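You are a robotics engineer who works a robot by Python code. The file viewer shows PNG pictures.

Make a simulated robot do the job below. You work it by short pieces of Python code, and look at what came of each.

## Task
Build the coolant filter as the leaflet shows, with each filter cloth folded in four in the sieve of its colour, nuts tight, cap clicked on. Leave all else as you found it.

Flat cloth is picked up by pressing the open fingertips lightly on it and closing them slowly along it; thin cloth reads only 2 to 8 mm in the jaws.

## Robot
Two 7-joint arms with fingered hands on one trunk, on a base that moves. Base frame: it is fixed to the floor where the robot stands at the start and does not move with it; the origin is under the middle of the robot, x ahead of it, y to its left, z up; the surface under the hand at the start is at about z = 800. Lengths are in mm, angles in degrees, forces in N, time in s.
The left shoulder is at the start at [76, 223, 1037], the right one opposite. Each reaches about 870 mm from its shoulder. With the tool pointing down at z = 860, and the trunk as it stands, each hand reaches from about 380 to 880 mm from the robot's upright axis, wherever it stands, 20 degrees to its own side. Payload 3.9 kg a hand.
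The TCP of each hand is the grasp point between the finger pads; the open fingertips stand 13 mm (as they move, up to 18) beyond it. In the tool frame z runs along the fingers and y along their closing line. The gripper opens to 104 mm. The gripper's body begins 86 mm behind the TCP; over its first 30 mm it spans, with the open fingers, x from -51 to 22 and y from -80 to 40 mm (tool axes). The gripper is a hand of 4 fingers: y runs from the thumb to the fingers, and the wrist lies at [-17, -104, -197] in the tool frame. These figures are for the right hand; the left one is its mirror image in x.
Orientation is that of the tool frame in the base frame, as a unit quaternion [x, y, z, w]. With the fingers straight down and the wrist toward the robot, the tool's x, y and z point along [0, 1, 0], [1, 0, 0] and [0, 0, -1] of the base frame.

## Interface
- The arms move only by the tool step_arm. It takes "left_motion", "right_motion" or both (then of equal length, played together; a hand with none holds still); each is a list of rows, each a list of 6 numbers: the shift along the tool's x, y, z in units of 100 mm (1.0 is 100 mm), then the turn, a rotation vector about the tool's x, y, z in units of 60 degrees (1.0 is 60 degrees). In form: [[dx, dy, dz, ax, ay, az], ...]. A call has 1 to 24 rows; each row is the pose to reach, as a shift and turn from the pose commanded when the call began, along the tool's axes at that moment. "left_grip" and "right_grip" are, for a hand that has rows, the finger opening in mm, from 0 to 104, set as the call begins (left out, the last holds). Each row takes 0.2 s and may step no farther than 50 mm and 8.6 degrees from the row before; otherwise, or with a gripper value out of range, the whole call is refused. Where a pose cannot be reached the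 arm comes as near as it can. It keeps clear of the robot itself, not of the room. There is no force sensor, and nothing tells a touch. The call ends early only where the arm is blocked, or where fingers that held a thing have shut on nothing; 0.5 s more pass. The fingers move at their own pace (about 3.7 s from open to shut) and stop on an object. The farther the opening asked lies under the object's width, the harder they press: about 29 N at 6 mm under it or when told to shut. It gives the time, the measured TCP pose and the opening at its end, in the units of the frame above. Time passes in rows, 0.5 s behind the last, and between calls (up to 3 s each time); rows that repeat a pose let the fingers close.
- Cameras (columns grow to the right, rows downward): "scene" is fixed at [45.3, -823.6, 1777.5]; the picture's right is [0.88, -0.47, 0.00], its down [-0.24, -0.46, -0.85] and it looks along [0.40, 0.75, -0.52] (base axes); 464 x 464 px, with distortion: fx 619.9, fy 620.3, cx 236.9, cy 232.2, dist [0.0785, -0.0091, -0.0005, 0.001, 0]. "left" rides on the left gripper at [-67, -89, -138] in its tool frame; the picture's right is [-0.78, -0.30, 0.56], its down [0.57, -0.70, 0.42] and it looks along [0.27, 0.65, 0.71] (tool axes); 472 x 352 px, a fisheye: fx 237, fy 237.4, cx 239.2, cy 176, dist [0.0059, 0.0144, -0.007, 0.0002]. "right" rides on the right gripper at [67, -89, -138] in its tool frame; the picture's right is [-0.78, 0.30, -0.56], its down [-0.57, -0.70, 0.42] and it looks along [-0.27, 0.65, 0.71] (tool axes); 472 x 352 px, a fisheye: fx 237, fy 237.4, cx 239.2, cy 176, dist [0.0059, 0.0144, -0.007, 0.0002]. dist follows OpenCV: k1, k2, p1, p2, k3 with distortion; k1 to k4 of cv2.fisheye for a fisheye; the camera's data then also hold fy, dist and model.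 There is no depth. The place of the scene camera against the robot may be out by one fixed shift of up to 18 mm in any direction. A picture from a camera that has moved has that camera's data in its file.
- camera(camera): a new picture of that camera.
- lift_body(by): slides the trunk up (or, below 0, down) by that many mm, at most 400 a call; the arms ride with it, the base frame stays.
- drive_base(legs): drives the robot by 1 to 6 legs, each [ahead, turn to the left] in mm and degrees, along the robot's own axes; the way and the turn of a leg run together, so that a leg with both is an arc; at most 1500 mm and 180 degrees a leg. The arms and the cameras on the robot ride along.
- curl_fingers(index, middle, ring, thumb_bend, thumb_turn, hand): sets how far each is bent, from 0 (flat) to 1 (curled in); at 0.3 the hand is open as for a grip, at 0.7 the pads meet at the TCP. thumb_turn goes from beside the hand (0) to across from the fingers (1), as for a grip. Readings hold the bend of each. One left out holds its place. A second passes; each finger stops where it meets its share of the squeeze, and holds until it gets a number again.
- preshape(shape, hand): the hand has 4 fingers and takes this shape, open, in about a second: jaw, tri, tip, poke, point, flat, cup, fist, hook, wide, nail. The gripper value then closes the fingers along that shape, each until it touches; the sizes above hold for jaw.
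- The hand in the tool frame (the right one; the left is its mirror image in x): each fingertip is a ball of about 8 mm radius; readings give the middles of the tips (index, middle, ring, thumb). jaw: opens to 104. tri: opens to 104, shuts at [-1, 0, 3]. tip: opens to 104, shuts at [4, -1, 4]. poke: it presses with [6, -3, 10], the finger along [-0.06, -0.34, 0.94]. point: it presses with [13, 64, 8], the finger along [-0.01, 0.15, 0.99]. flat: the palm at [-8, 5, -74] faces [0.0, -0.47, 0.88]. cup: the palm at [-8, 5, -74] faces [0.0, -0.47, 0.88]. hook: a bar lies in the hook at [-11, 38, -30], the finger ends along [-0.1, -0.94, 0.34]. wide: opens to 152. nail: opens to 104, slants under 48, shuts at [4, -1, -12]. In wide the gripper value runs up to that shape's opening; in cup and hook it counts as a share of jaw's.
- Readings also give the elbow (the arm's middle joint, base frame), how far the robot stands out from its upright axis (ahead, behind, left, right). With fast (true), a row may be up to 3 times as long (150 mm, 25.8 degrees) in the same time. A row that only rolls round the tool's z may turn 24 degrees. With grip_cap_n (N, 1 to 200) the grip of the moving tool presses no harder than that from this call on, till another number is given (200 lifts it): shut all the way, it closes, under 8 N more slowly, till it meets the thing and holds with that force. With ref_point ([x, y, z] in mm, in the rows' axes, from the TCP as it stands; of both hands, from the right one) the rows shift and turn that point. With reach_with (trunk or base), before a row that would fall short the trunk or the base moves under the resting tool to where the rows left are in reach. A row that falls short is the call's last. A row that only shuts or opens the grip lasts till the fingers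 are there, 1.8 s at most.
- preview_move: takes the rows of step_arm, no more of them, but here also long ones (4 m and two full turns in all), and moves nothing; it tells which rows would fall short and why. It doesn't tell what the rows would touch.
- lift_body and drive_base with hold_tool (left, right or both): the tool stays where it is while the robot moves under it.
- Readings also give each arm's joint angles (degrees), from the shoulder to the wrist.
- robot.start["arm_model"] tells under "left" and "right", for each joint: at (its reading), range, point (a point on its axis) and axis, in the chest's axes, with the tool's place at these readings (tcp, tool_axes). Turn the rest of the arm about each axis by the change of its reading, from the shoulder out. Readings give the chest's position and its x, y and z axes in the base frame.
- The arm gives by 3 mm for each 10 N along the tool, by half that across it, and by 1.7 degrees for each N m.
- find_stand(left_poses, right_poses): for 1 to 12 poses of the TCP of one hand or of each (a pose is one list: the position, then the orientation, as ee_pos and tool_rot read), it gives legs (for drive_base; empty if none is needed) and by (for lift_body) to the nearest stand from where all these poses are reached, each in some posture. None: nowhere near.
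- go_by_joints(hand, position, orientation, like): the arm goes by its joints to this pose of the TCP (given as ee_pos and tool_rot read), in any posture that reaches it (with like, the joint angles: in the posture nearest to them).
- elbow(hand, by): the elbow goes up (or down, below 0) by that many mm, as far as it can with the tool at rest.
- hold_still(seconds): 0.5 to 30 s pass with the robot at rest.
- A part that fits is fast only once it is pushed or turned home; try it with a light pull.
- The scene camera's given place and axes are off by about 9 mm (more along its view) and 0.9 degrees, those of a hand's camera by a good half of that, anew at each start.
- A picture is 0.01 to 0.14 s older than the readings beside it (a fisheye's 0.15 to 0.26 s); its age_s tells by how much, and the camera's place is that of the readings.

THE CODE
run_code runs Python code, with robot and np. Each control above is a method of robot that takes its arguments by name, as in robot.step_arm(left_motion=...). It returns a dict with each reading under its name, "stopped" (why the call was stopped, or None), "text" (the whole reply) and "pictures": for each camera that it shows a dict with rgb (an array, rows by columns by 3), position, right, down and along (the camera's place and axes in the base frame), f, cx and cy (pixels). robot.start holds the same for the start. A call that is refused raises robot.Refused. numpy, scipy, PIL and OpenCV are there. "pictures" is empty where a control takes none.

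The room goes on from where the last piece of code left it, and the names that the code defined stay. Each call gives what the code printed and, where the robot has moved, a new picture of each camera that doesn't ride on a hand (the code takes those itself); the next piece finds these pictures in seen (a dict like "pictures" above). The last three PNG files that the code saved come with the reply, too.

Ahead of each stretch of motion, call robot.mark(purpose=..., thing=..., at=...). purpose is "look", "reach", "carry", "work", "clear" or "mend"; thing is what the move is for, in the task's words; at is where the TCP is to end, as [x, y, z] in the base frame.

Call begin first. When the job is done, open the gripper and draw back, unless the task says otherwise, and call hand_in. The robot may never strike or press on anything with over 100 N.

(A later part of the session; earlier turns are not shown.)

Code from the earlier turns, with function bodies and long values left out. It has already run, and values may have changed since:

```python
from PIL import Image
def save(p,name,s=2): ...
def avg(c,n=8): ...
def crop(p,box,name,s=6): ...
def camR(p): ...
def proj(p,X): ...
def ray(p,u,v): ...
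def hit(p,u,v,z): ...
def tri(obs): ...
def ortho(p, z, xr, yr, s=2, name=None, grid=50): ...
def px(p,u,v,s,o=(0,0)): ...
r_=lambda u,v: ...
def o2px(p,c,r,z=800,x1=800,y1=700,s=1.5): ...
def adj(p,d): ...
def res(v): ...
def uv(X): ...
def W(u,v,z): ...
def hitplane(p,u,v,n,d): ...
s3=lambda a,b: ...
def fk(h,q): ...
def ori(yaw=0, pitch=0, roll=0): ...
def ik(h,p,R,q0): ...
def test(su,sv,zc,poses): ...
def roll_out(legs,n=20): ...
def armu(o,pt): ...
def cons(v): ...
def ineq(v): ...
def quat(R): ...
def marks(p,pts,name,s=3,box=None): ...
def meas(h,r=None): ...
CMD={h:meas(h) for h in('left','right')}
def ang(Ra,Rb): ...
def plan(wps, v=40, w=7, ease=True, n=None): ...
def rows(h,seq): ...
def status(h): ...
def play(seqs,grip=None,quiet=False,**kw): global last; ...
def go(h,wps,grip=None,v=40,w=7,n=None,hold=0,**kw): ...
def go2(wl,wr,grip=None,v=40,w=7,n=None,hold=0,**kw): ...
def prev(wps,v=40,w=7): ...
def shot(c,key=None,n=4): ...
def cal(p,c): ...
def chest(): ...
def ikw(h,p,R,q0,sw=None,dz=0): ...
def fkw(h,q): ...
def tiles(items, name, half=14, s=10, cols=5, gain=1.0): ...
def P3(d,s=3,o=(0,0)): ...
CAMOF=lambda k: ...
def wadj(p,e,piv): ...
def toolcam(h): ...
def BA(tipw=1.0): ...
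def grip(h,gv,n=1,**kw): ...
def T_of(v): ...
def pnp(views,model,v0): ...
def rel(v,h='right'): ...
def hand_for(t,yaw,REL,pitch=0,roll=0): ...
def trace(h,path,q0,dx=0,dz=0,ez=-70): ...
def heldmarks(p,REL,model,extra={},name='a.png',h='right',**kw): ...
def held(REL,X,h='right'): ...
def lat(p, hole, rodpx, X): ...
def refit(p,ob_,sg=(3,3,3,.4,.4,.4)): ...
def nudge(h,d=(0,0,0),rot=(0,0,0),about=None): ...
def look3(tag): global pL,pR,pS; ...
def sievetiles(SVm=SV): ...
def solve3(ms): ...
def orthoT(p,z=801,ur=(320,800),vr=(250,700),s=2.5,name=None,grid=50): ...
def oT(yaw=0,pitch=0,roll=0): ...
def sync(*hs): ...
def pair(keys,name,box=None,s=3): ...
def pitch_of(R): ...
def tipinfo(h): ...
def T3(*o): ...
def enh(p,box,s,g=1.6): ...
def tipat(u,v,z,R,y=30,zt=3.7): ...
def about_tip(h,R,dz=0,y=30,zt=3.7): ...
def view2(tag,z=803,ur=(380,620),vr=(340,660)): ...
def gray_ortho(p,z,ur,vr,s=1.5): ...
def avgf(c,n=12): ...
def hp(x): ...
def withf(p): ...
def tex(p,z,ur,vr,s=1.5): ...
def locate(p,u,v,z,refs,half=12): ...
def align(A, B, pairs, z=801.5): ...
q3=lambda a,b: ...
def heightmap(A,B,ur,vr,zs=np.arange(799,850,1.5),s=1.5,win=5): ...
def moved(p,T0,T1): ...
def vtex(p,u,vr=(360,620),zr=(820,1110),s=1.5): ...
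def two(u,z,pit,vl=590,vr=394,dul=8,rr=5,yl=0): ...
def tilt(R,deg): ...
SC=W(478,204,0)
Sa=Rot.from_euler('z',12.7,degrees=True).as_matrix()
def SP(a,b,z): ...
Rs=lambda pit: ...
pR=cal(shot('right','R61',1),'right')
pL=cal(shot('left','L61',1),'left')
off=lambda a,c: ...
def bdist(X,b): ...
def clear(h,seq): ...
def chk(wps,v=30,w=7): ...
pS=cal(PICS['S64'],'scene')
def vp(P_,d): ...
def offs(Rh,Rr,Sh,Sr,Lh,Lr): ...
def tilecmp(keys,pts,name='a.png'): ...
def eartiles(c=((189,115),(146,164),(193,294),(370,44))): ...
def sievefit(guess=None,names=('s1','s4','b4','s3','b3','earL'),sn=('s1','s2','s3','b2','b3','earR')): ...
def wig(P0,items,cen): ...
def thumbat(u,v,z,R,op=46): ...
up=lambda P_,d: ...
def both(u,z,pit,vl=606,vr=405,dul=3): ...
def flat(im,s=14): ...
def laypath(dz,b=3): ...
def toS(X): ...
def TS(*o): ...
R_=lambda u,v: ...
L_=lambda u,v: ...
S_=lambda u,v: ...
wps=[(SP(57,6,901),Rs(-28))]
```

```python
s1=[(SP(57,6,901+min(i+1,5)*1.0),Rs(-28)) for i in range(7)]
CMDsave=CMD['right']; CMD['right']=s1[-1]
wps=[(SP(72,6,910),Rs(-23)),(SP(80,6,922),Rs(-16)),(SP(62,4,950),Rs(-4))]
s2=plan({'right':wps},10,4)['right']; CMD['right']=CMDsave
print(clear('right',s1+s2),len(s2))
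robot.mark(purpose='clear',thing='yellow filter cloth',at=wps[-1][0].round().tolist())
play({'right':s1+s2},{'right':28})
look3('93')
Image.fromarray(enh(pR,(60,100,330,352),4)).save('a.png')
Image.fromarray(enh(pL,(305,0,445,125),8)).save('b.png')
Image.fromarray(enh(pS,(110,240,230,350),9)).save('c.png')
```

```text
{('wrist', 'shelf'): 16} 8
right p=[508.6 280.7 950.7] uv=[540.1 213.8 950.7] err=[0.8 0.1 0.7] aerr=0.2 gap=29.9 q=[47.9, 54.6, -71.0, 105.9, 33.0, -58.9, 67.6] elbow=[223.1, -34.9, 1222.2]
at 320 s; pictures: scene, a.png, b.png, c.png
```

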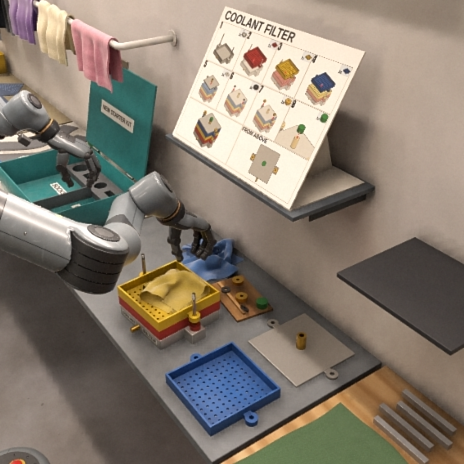

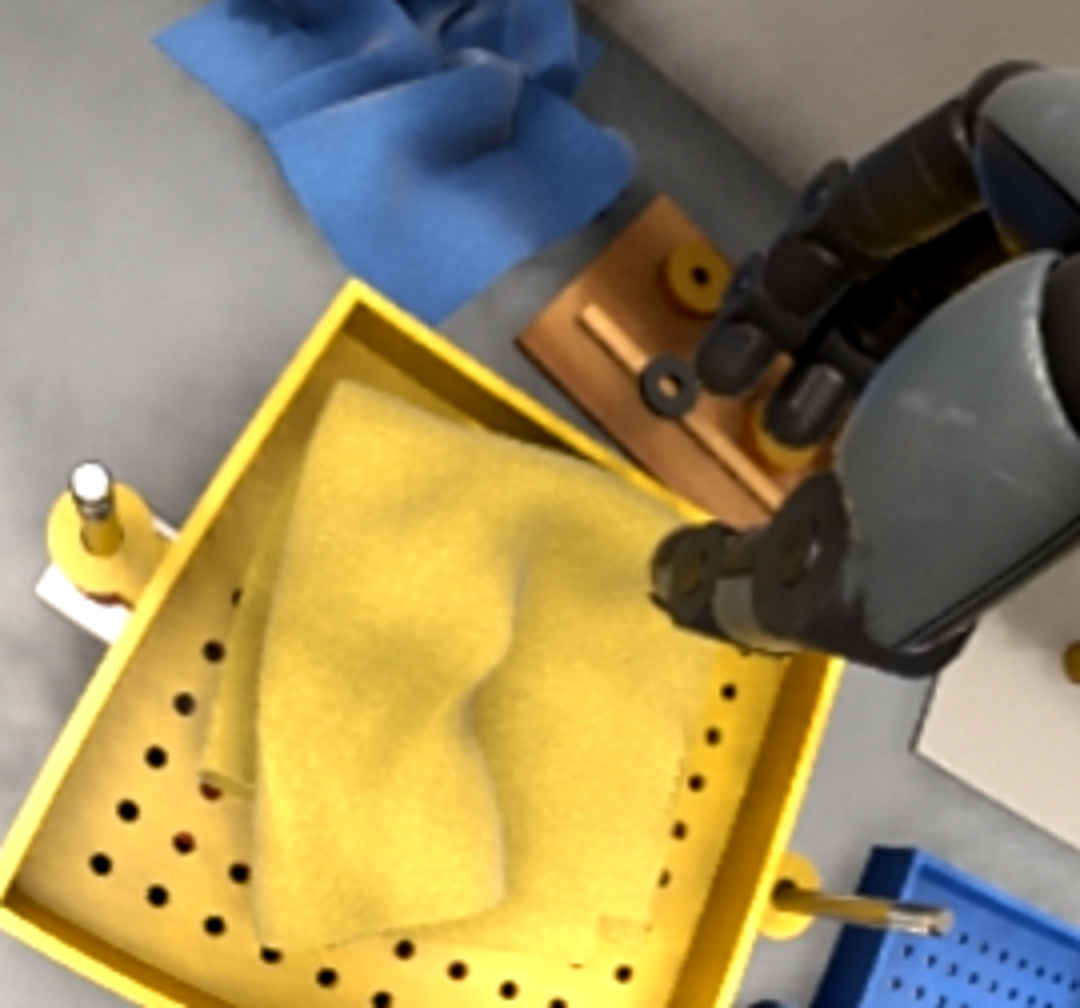

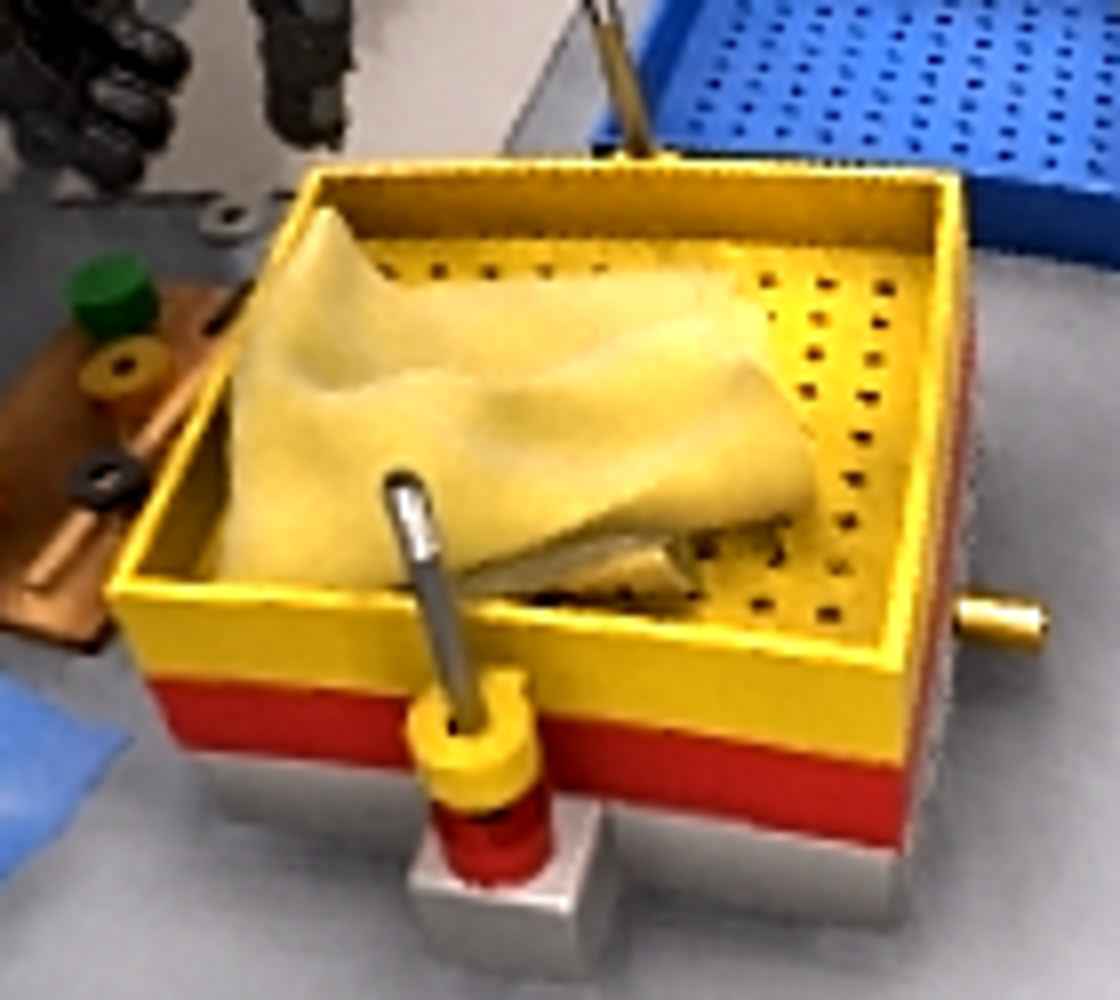

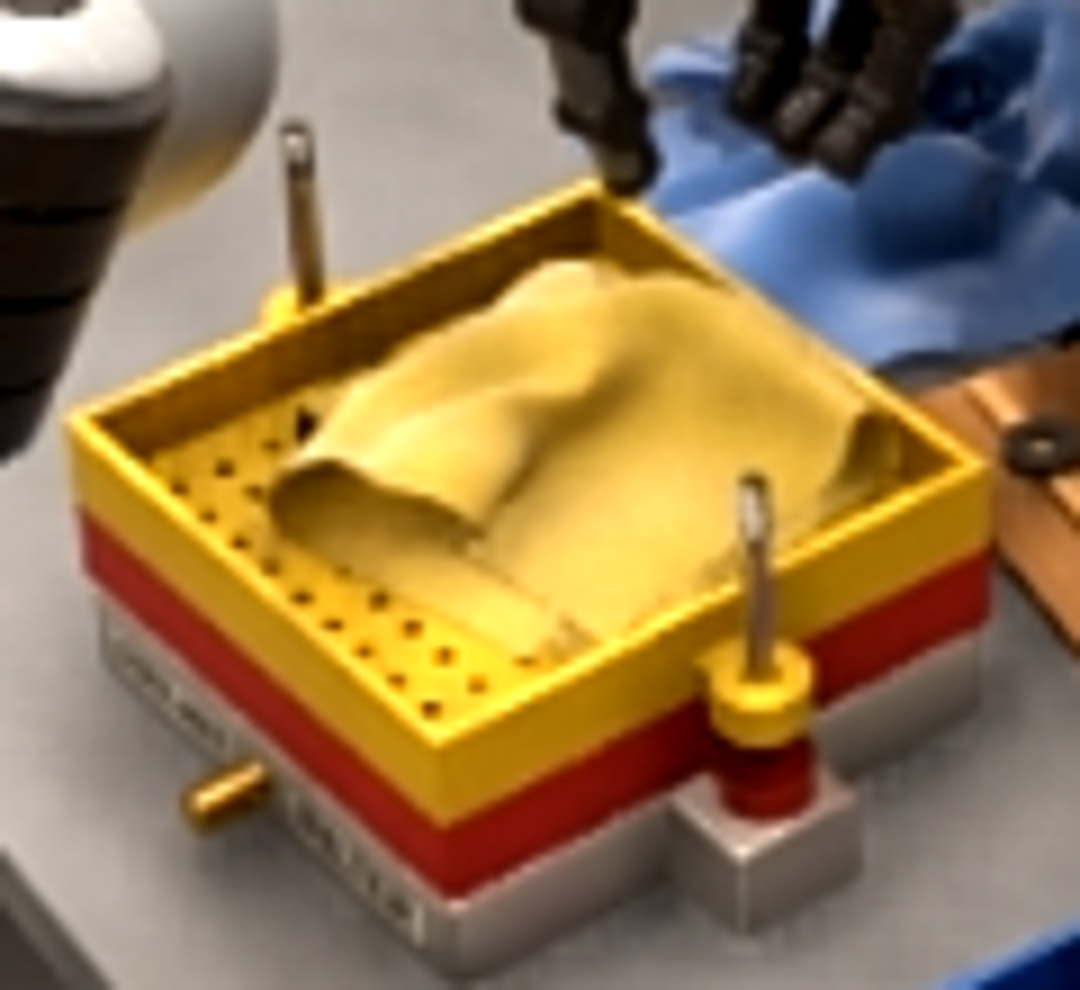

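```python
print('tip', TS(R_(265,945),L_(815,490),S_(272,495)))
print('flute right', TS(R_(503,895),L_(705,320),S_(480,535)))
print('flute top near', TS(R_(330,945),L_(765,365),S_(320,462)))
print('second fold left end', TS(R_(338,382),S_(560,262)))
print('second fold right end', TS(L_(325,205),S_(870,412)))
print('lower near-left', TS(R_(203,775),L_(690,590)), toS(hit(*R_(203,775),862)))
print('near-right a', toS(hit(*R_(580,962),863)),'b', toS(hit(*R_(652,925),861)))
def orthoS(p,z,name=None,s=5,half=100):
    q=dict(p)
    q['position']=Sa.T@(np.array(p['position'])-SC)
    for a in('right','down','along'): q[a]=Sa.T@np.array(p[a])
    return ortho(q,z,(-half,half),(-half,half),s,name,20)
orthoS(pR,868,'a.png')
```

```text
tip (array([-59.8,  29.3, 876.7]), array([0.9, 1.4, 1.5]))
flute right (array([-27.9, -18.7, 878.5]), array([3.1, 2.9, 1.2]))
flute top near (array([-51.1,  17.3, 893.8]), array([3. , 2.9, 2.1]))
second fold left end (array([ 64.6,  75.3, 869.4]), array([0.8, 0.8]))
second fold right end (array([ 71.7, -54.9, 889. ]), array([0.7, 0.7]))
lower near-left (array([-34.8,  55.2, 866. ]), array([1.7, 1.7])) [-33.3  55.5 862. ]
near-right a [-36.1 -48.6 863. ] b [-19.8 -65.5 861. ]
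at 320 s; pictures: a.png
```

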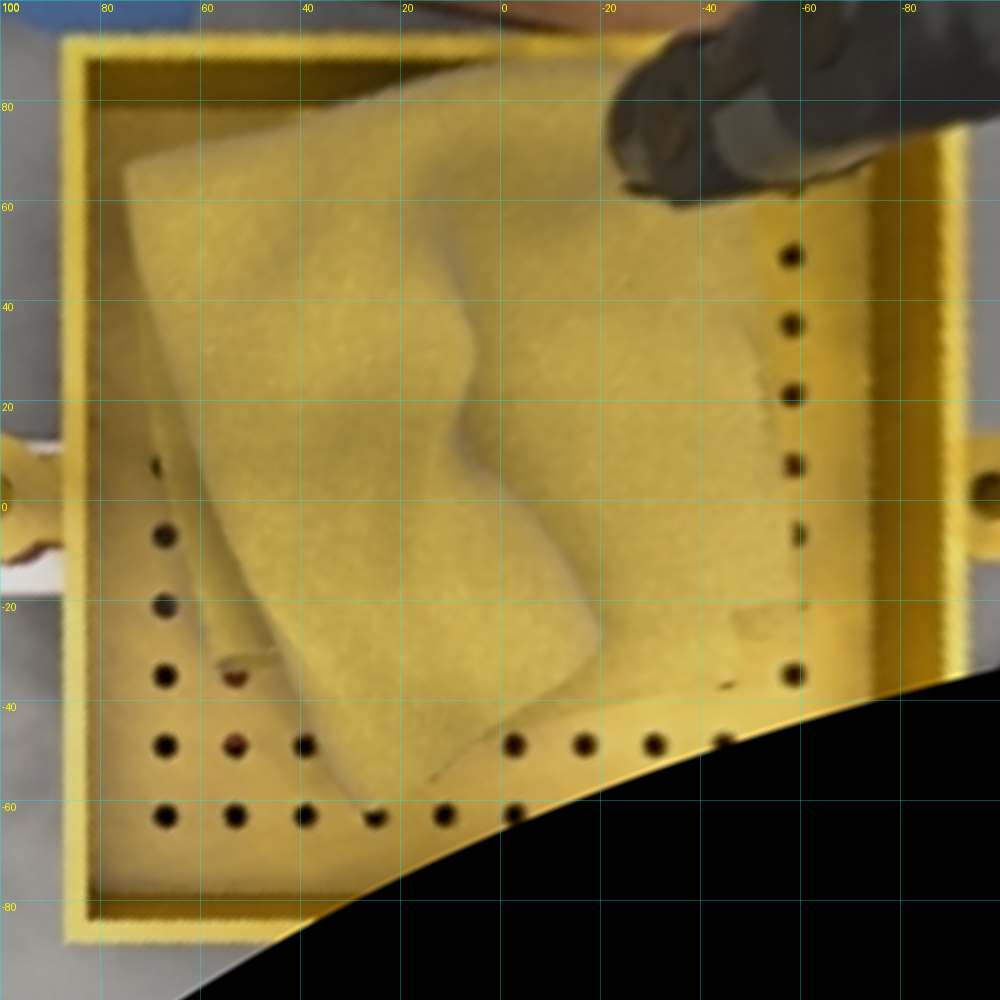

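```python
wps=[(SP(25,-18,925),Rs(-1)),(SP(14,-33,895),Rs(0.5)),(SP(14,-33,876),Rs(0.5))]
chk({'right':wps})
robot.mark(purpose='reach',thing='yellow filter cloth',at=wps[-1][0].round().tolist())
go('right',wps,v=14,w=4)
tipinfo('right')
look3('94')
Image.fromarray(enh(pR,(60,100,330,352),4)).save('a.png')
Image.fromarray(enh(pL,(305,0,445,125),8)).save('b.png')
Image.fromarray(enh(pS,(110,240,230,350),9)).save('c.png')
```

```text
right close: {}
5 rows; every row is in reach
right fingertips at the last pose, as now bent (base frame): [[489.0, 247.0, 873.0], [494.0, 228.0, 873.0], [498.0, 208.0, 877.0], [448.0, 228.0, 873.0]]
right p=[470.  233.3 876.4] uv=[495.8 171.7 876.4] err=[ 0.9 -0.7  0.4] aerr=0.3 gap=29.9 q=[34.7, 58.7, -72.9, 106.1, 14.1, -48.4, 75.7] elbow=[174.0, -66.0, 1195.0]
right pitch [ 5.36  0.3  -0.2 ] tips y [ 22.2  22.5  21.7 -22.8] tip z [872.7 871.7 876.5 872.5]
at 322 s; pictures: scene, a.png, b.png, c.png
```

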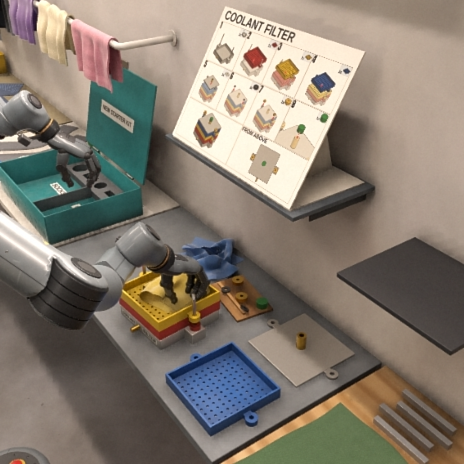

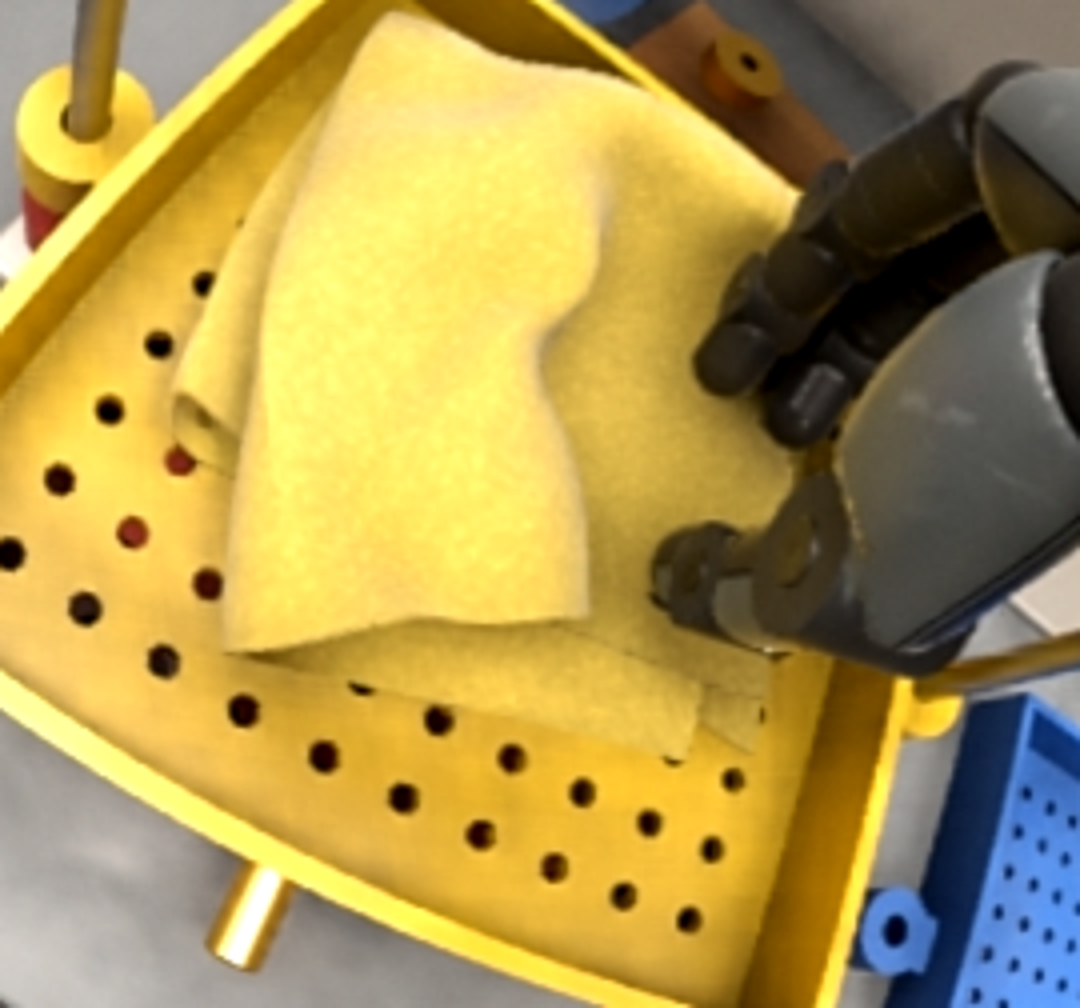

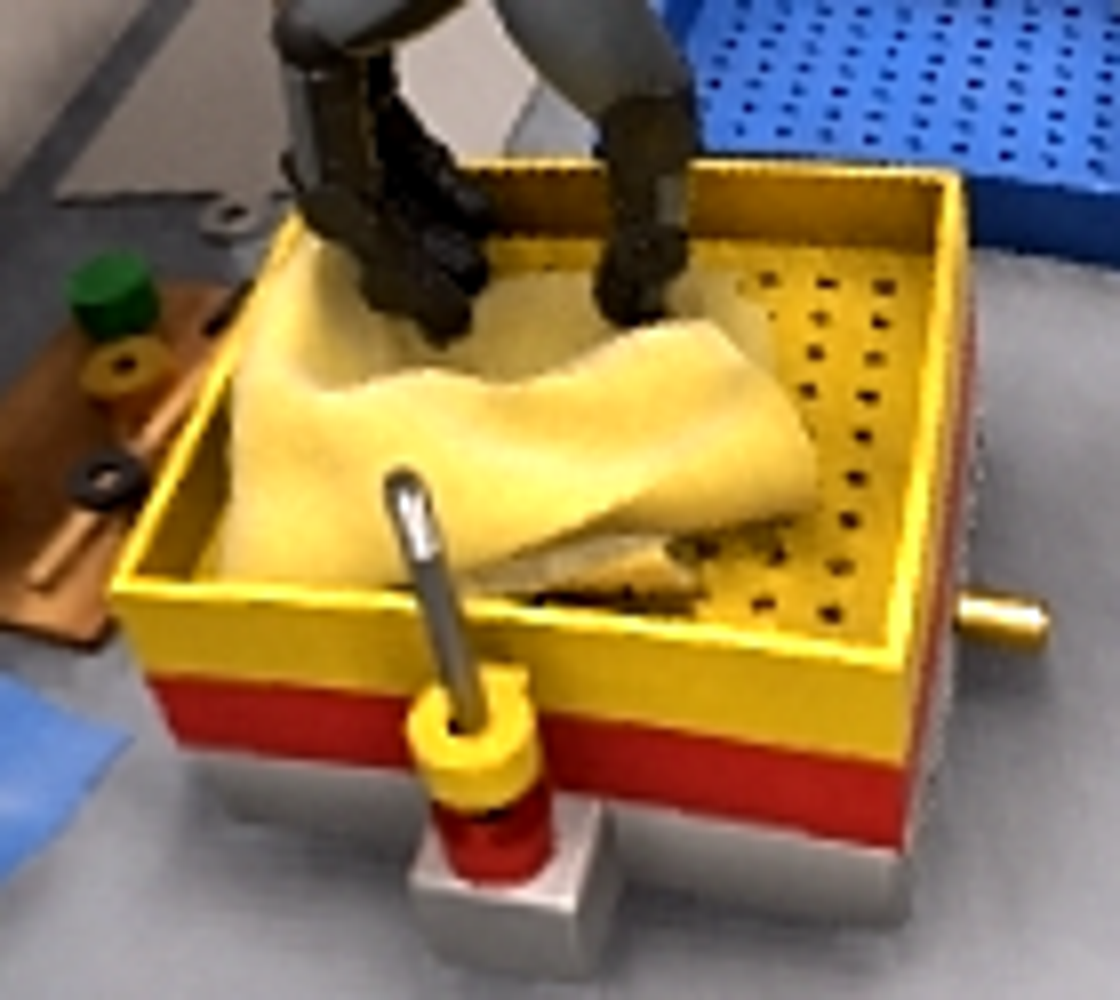

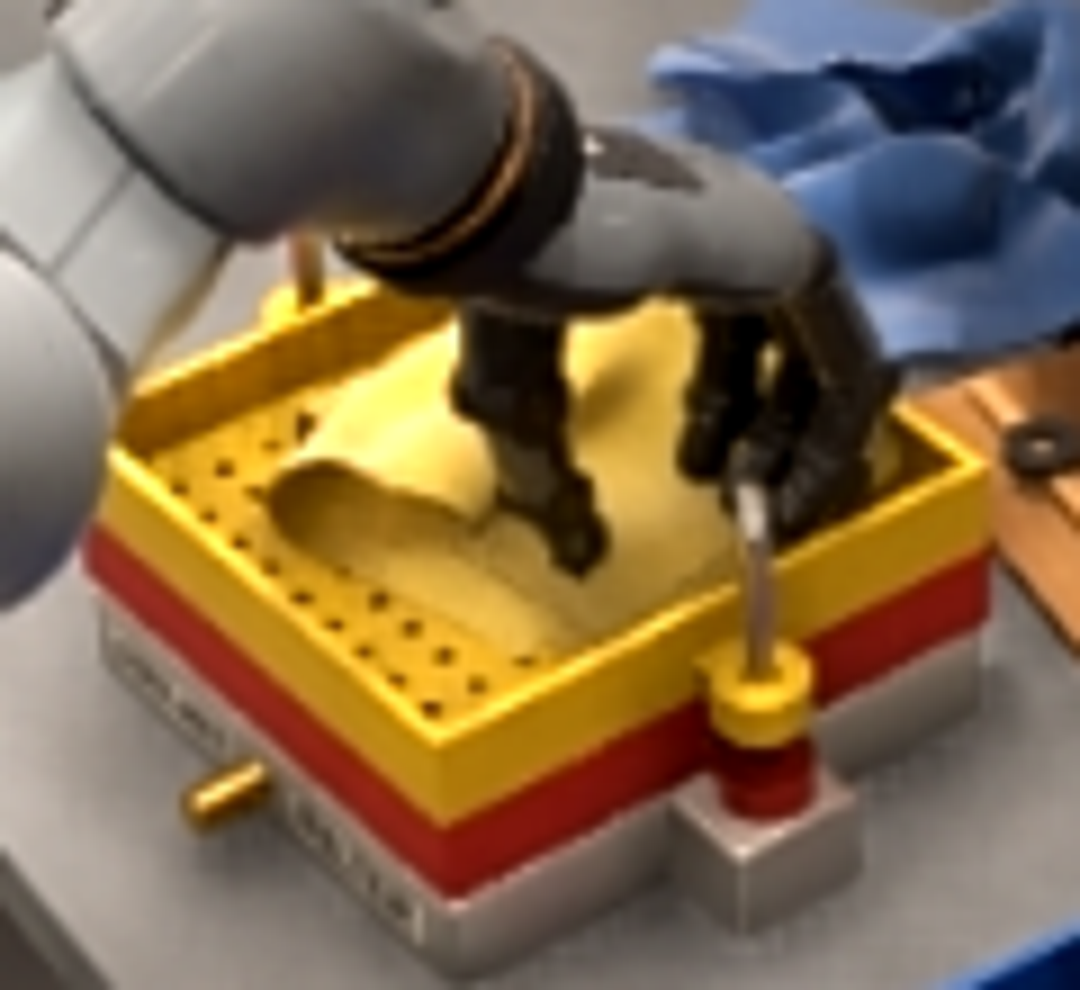

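```python
robot.mark(purpose='work',thing='yellow filter cloth',at=SP(-1,-33,872).round().tolist())
seq=[(SP(14,-33,874),Rs(.5)),(SP(14,-33,872),Rs(.5)),(SP(13,-33,872),Rs(.5))]+[(SP(13-3.5*(i+1),-33,872),Rs(.5)) for i in range(4)]
play({'right':seq})
tipinfo('right')
def view(tag,bR=(60,100,330,352),bL=(305,0,445,125),bS=(110,240,230,350)):
    look3(tag)
    Image.fromarray(enh(pR,bR,4)).save('a.png')
    Image.fromarray(enh(pL,bL,8)).save('b.png')
    Image.fromarray(enh(pS,bS,9)).save('c.png')
view('95')
```

```text
right p=[456.6 231.1 875.4] uv=[482.3 171.2 875.4] err=[2.1 0.4 3.4] aerr=0.2 gap=21.4 q=[33.6, 60.3, -73.7, 108.4, 11.6, -48.5, 78.0] elbow=[167.9, -73.0, 1196.9]
right pitch [ 5.36  0.64 -0.07] tips y [ 18.1  17.3  12.8 -16.8] tip z [870.8 872.2 875.5 872.8]
at 324 s; pictures: scene, a.png, b.png, c.png
```

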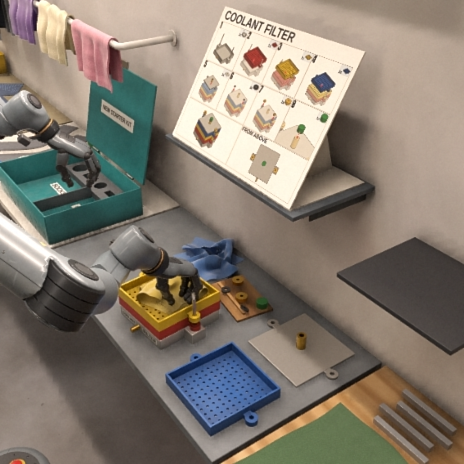

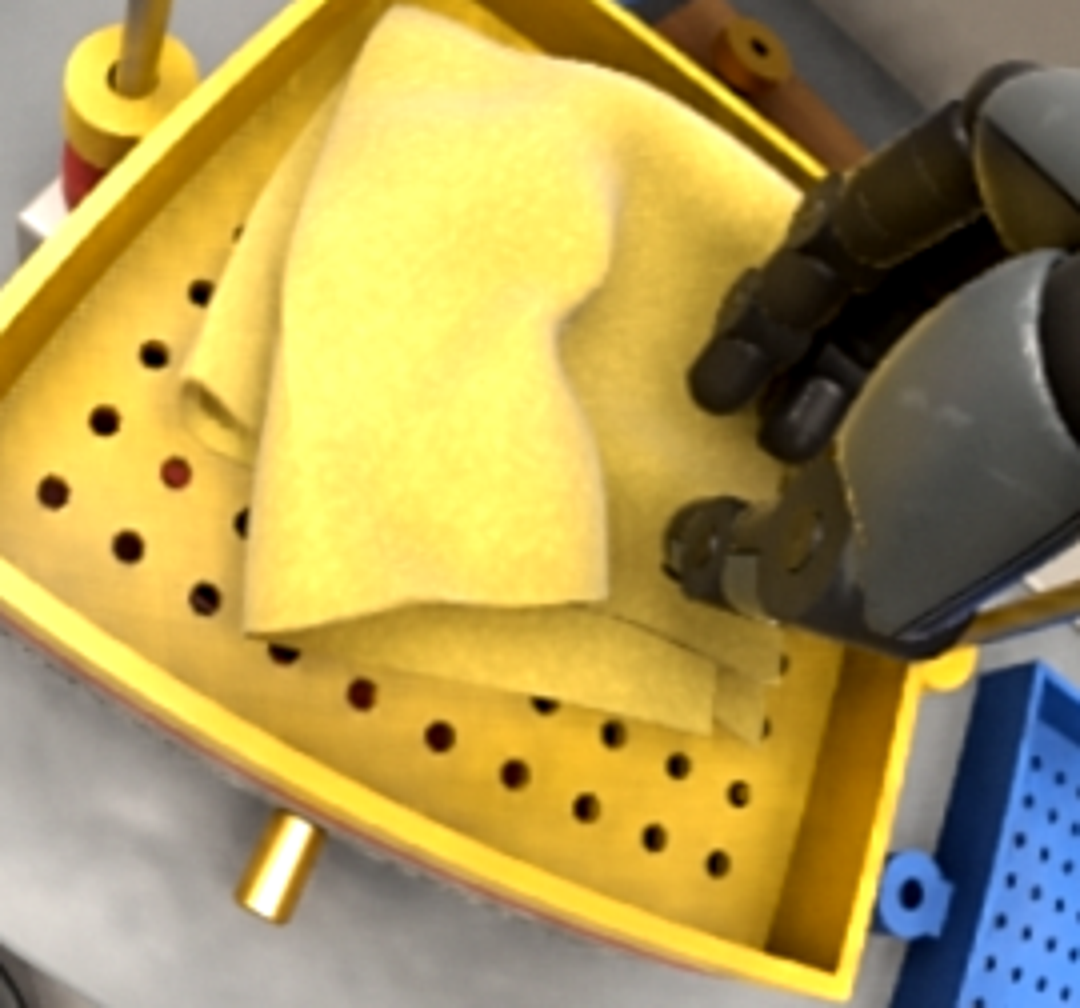

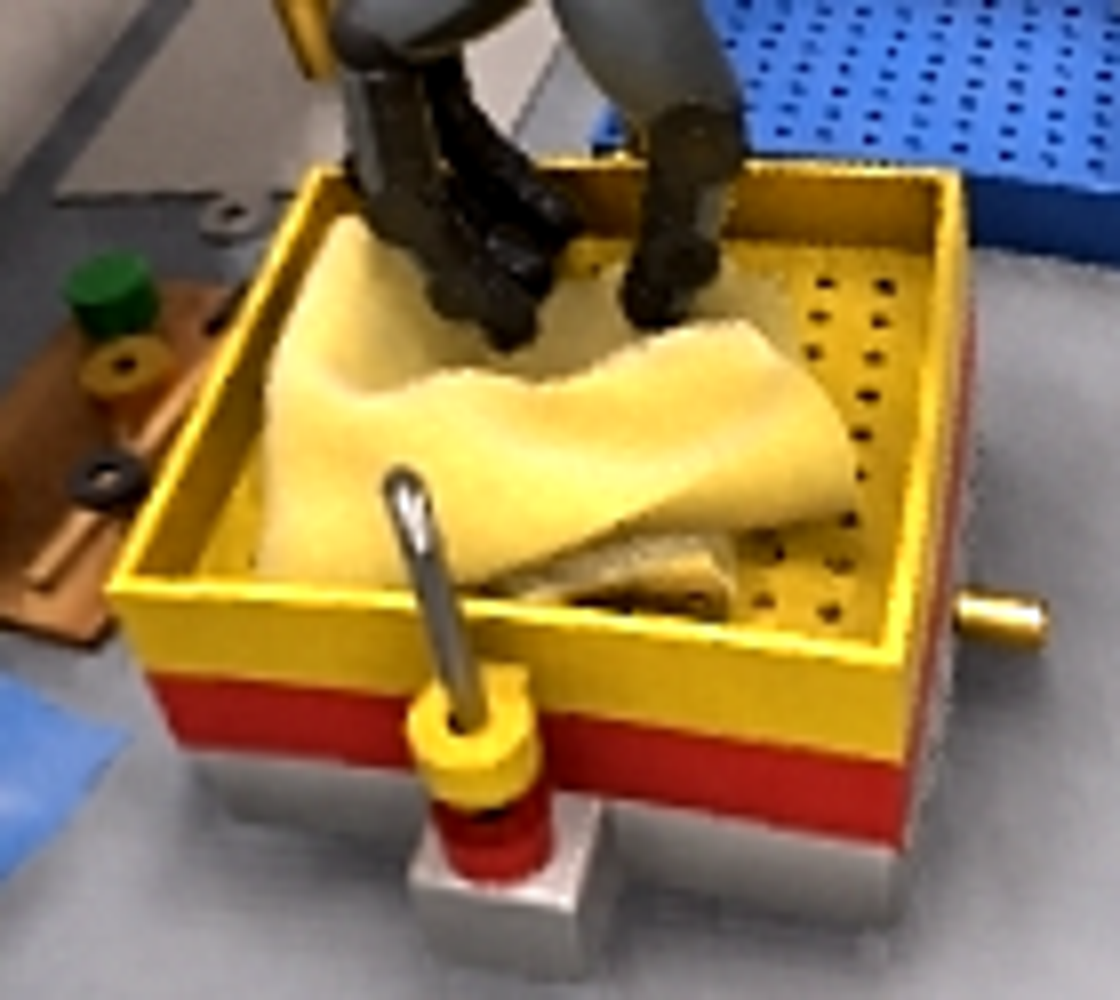

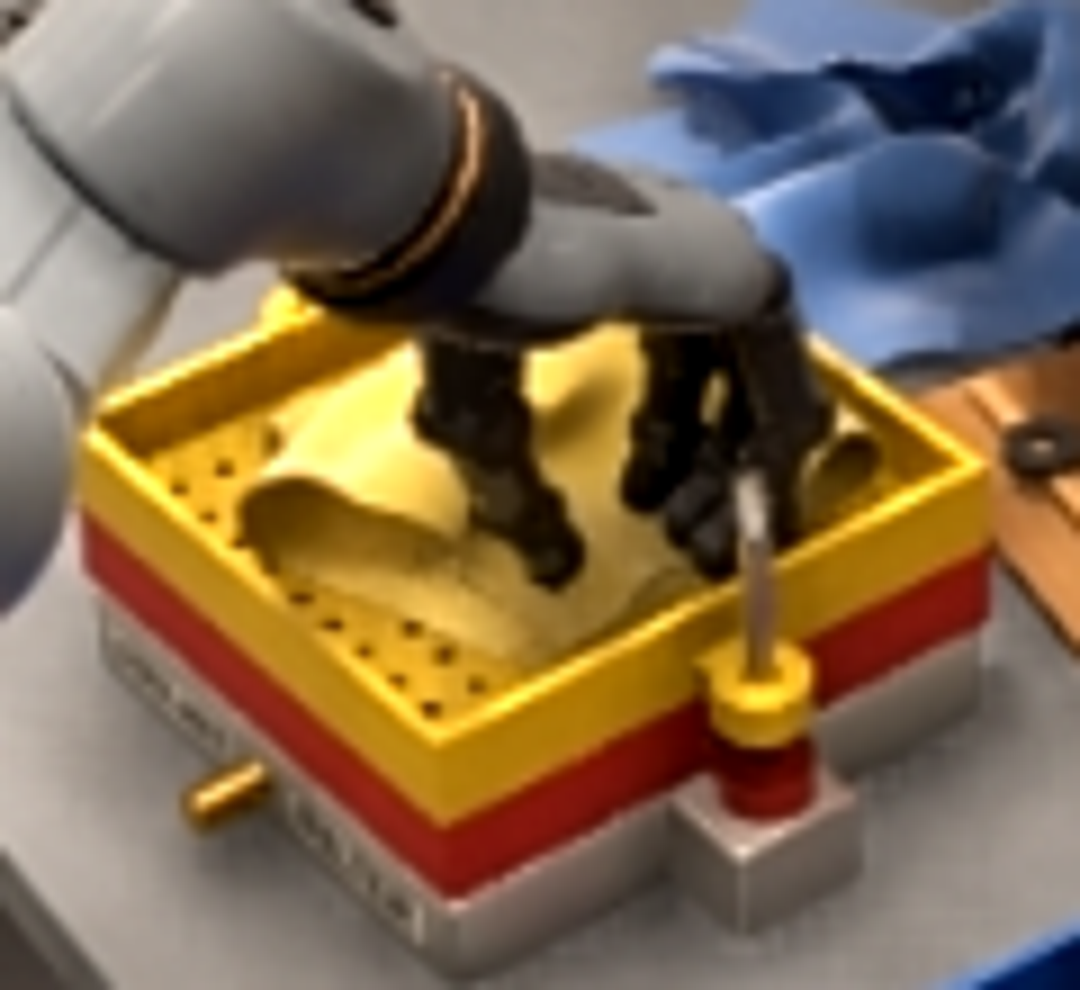

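```python
robot.mark(purpose='work',thing='yellow filter cloth',at=SP(3,2,878).round().tolist())
seq=[(SP(-1,-33,876),Rs(.5)),(SP(-1,-32,878),Rs(.5))]+[(SP(-1+0.6*(i+1),-32+5*(i+1),878),Rs(.5)) for i in range(7)]
play({'right':seq})
tipinfo('right')
view('96')
```

```text
right p=[451.9 265.8 878.3] uv=[482.  206.2 878.3] err=[ 1.2 -0.9  0.3] aerr=0.3 gap=27.9 q=[34.9, 55.4, -73.9, 108.3, 11.3, -53.4, 78.1] elbow=[177.9, -55.0, 1182.8]
right pitch [ 5.45  0.38 -0.29] tips y [ 22.   21.4  22.  -23.6] tip z [874.1 874.4 878.6 875.1]
at 326 s; pictures: scene, a.png, b.png, c.png
```

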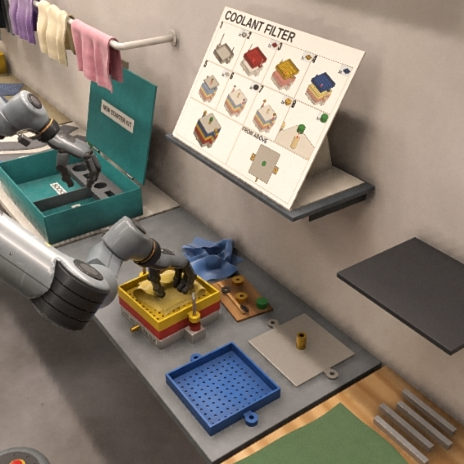

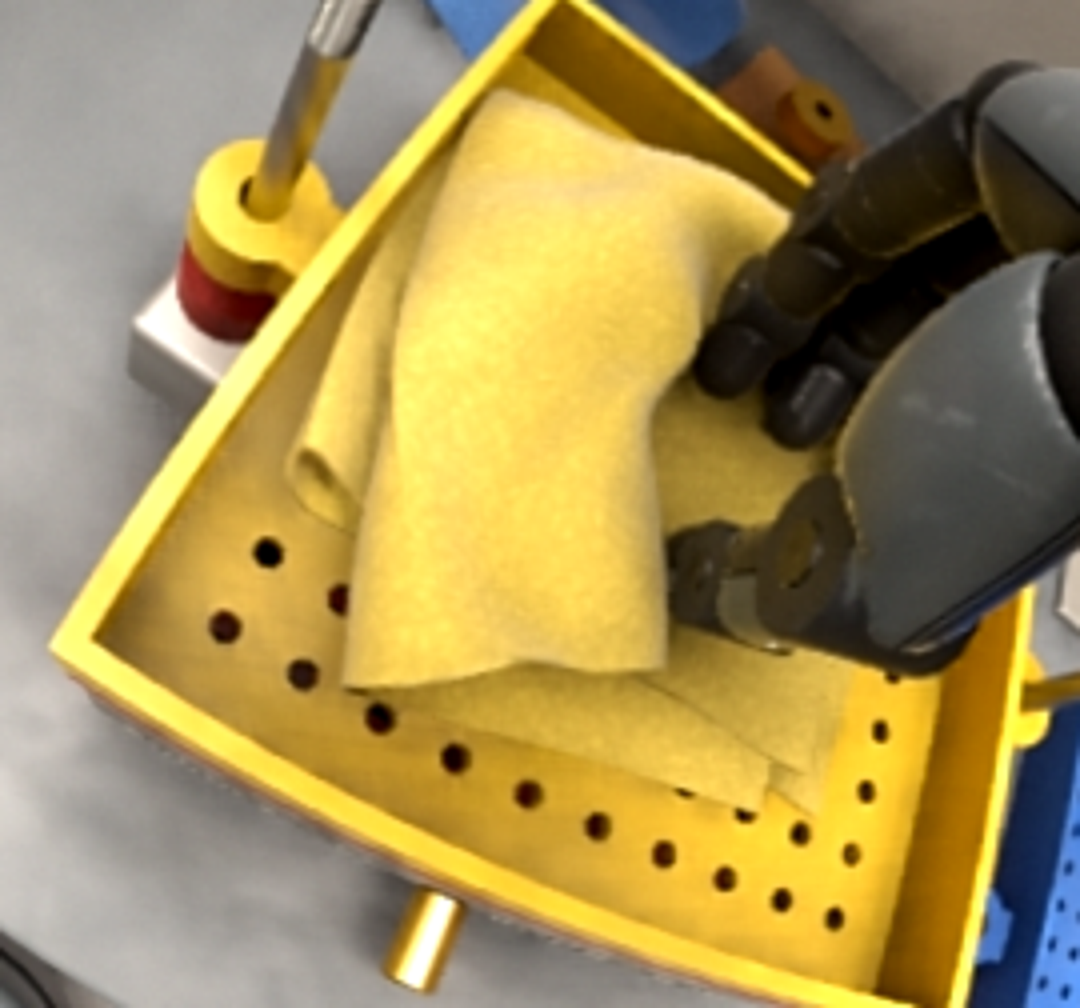

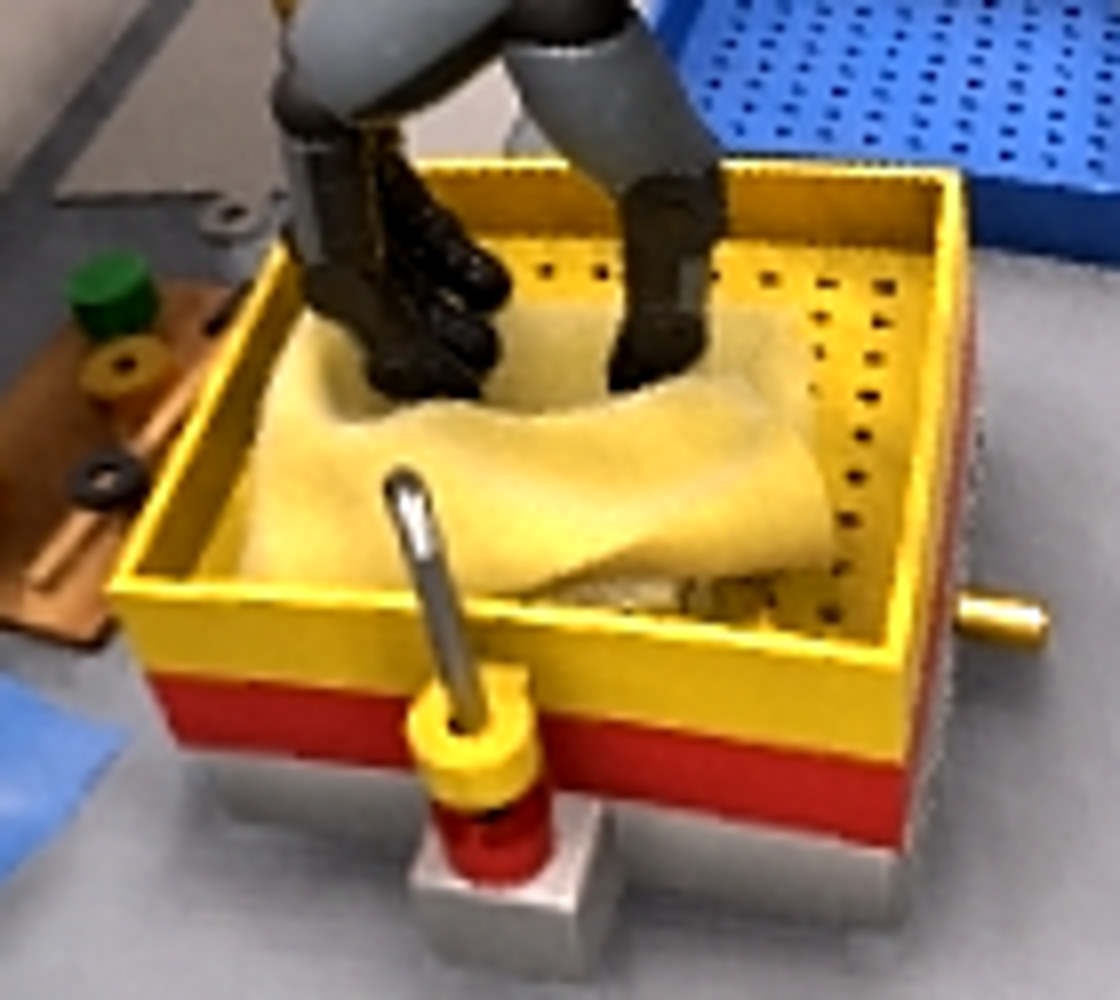

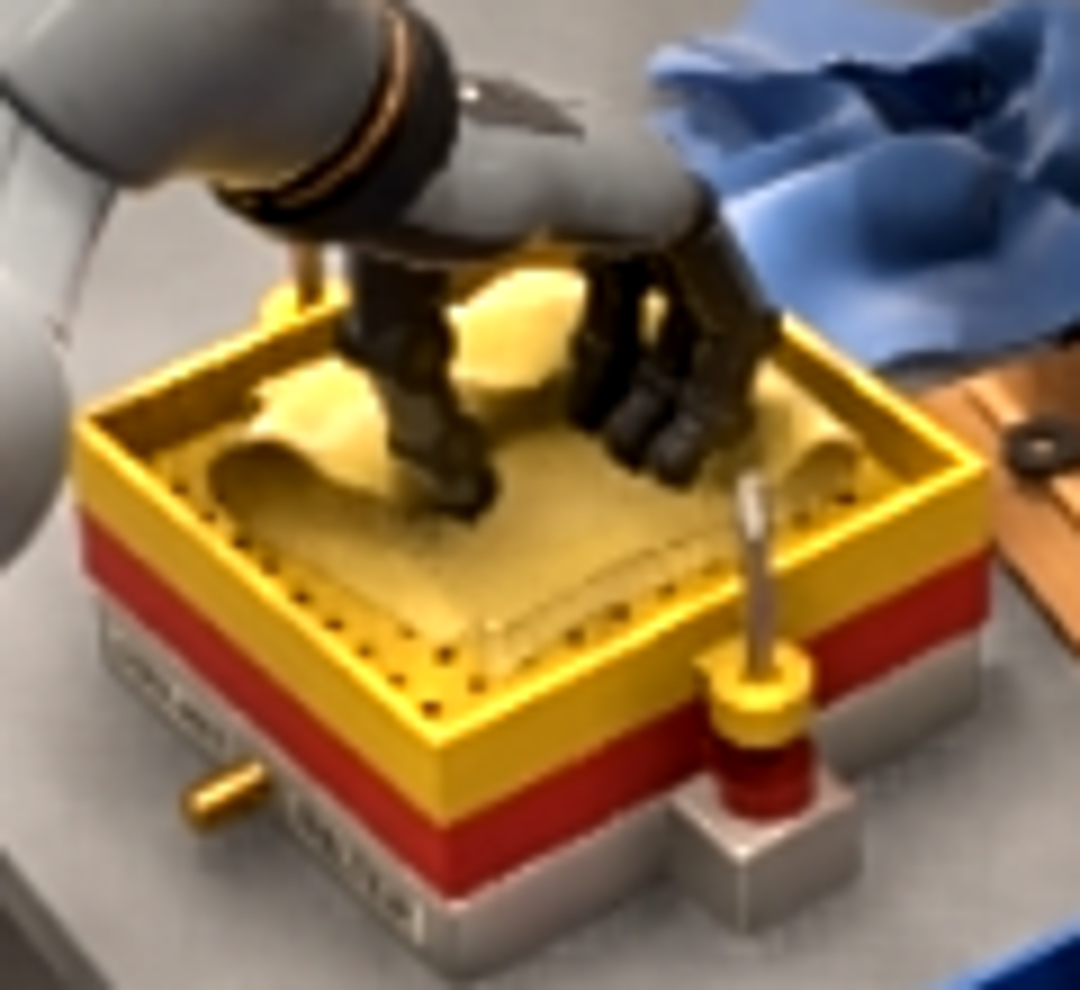

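```python
Pf=SP(3+22,2,878)
seq=[]
for i in range(5):
    f=(i+1)/5
    seq.append(nudge('right',Sa@np.array([0,8*f,0]),(0,0,-18*f),about=Pf))
robot.mark(purpose='work',thing='yellow filter cloth',at=seq[-1][0].round().tolist())
print(clear('right',seq))
play({'right':seq})
tipinfo('right')
view('97')
```

```text
{}
right p=[449.9 280.9 878.3] uv=[481.9 221.5 878.3] err=[ 1.1 -0.4  0.3] aerr=0.4 gap=27.9 q=[33.5, 47.2, -71.9, 106.3, 7.7, -69.9, 91.4] elbow=[182.2, -24.9, 1153.0]
right pitch [-12.24   0.57  -0.06] tips y [ 22.   21.4  22.  -23.6] tip z [874.2 874.4 878.5 875.1]
at 328 s; pictures: scene, a.png, b.png, c.png
```

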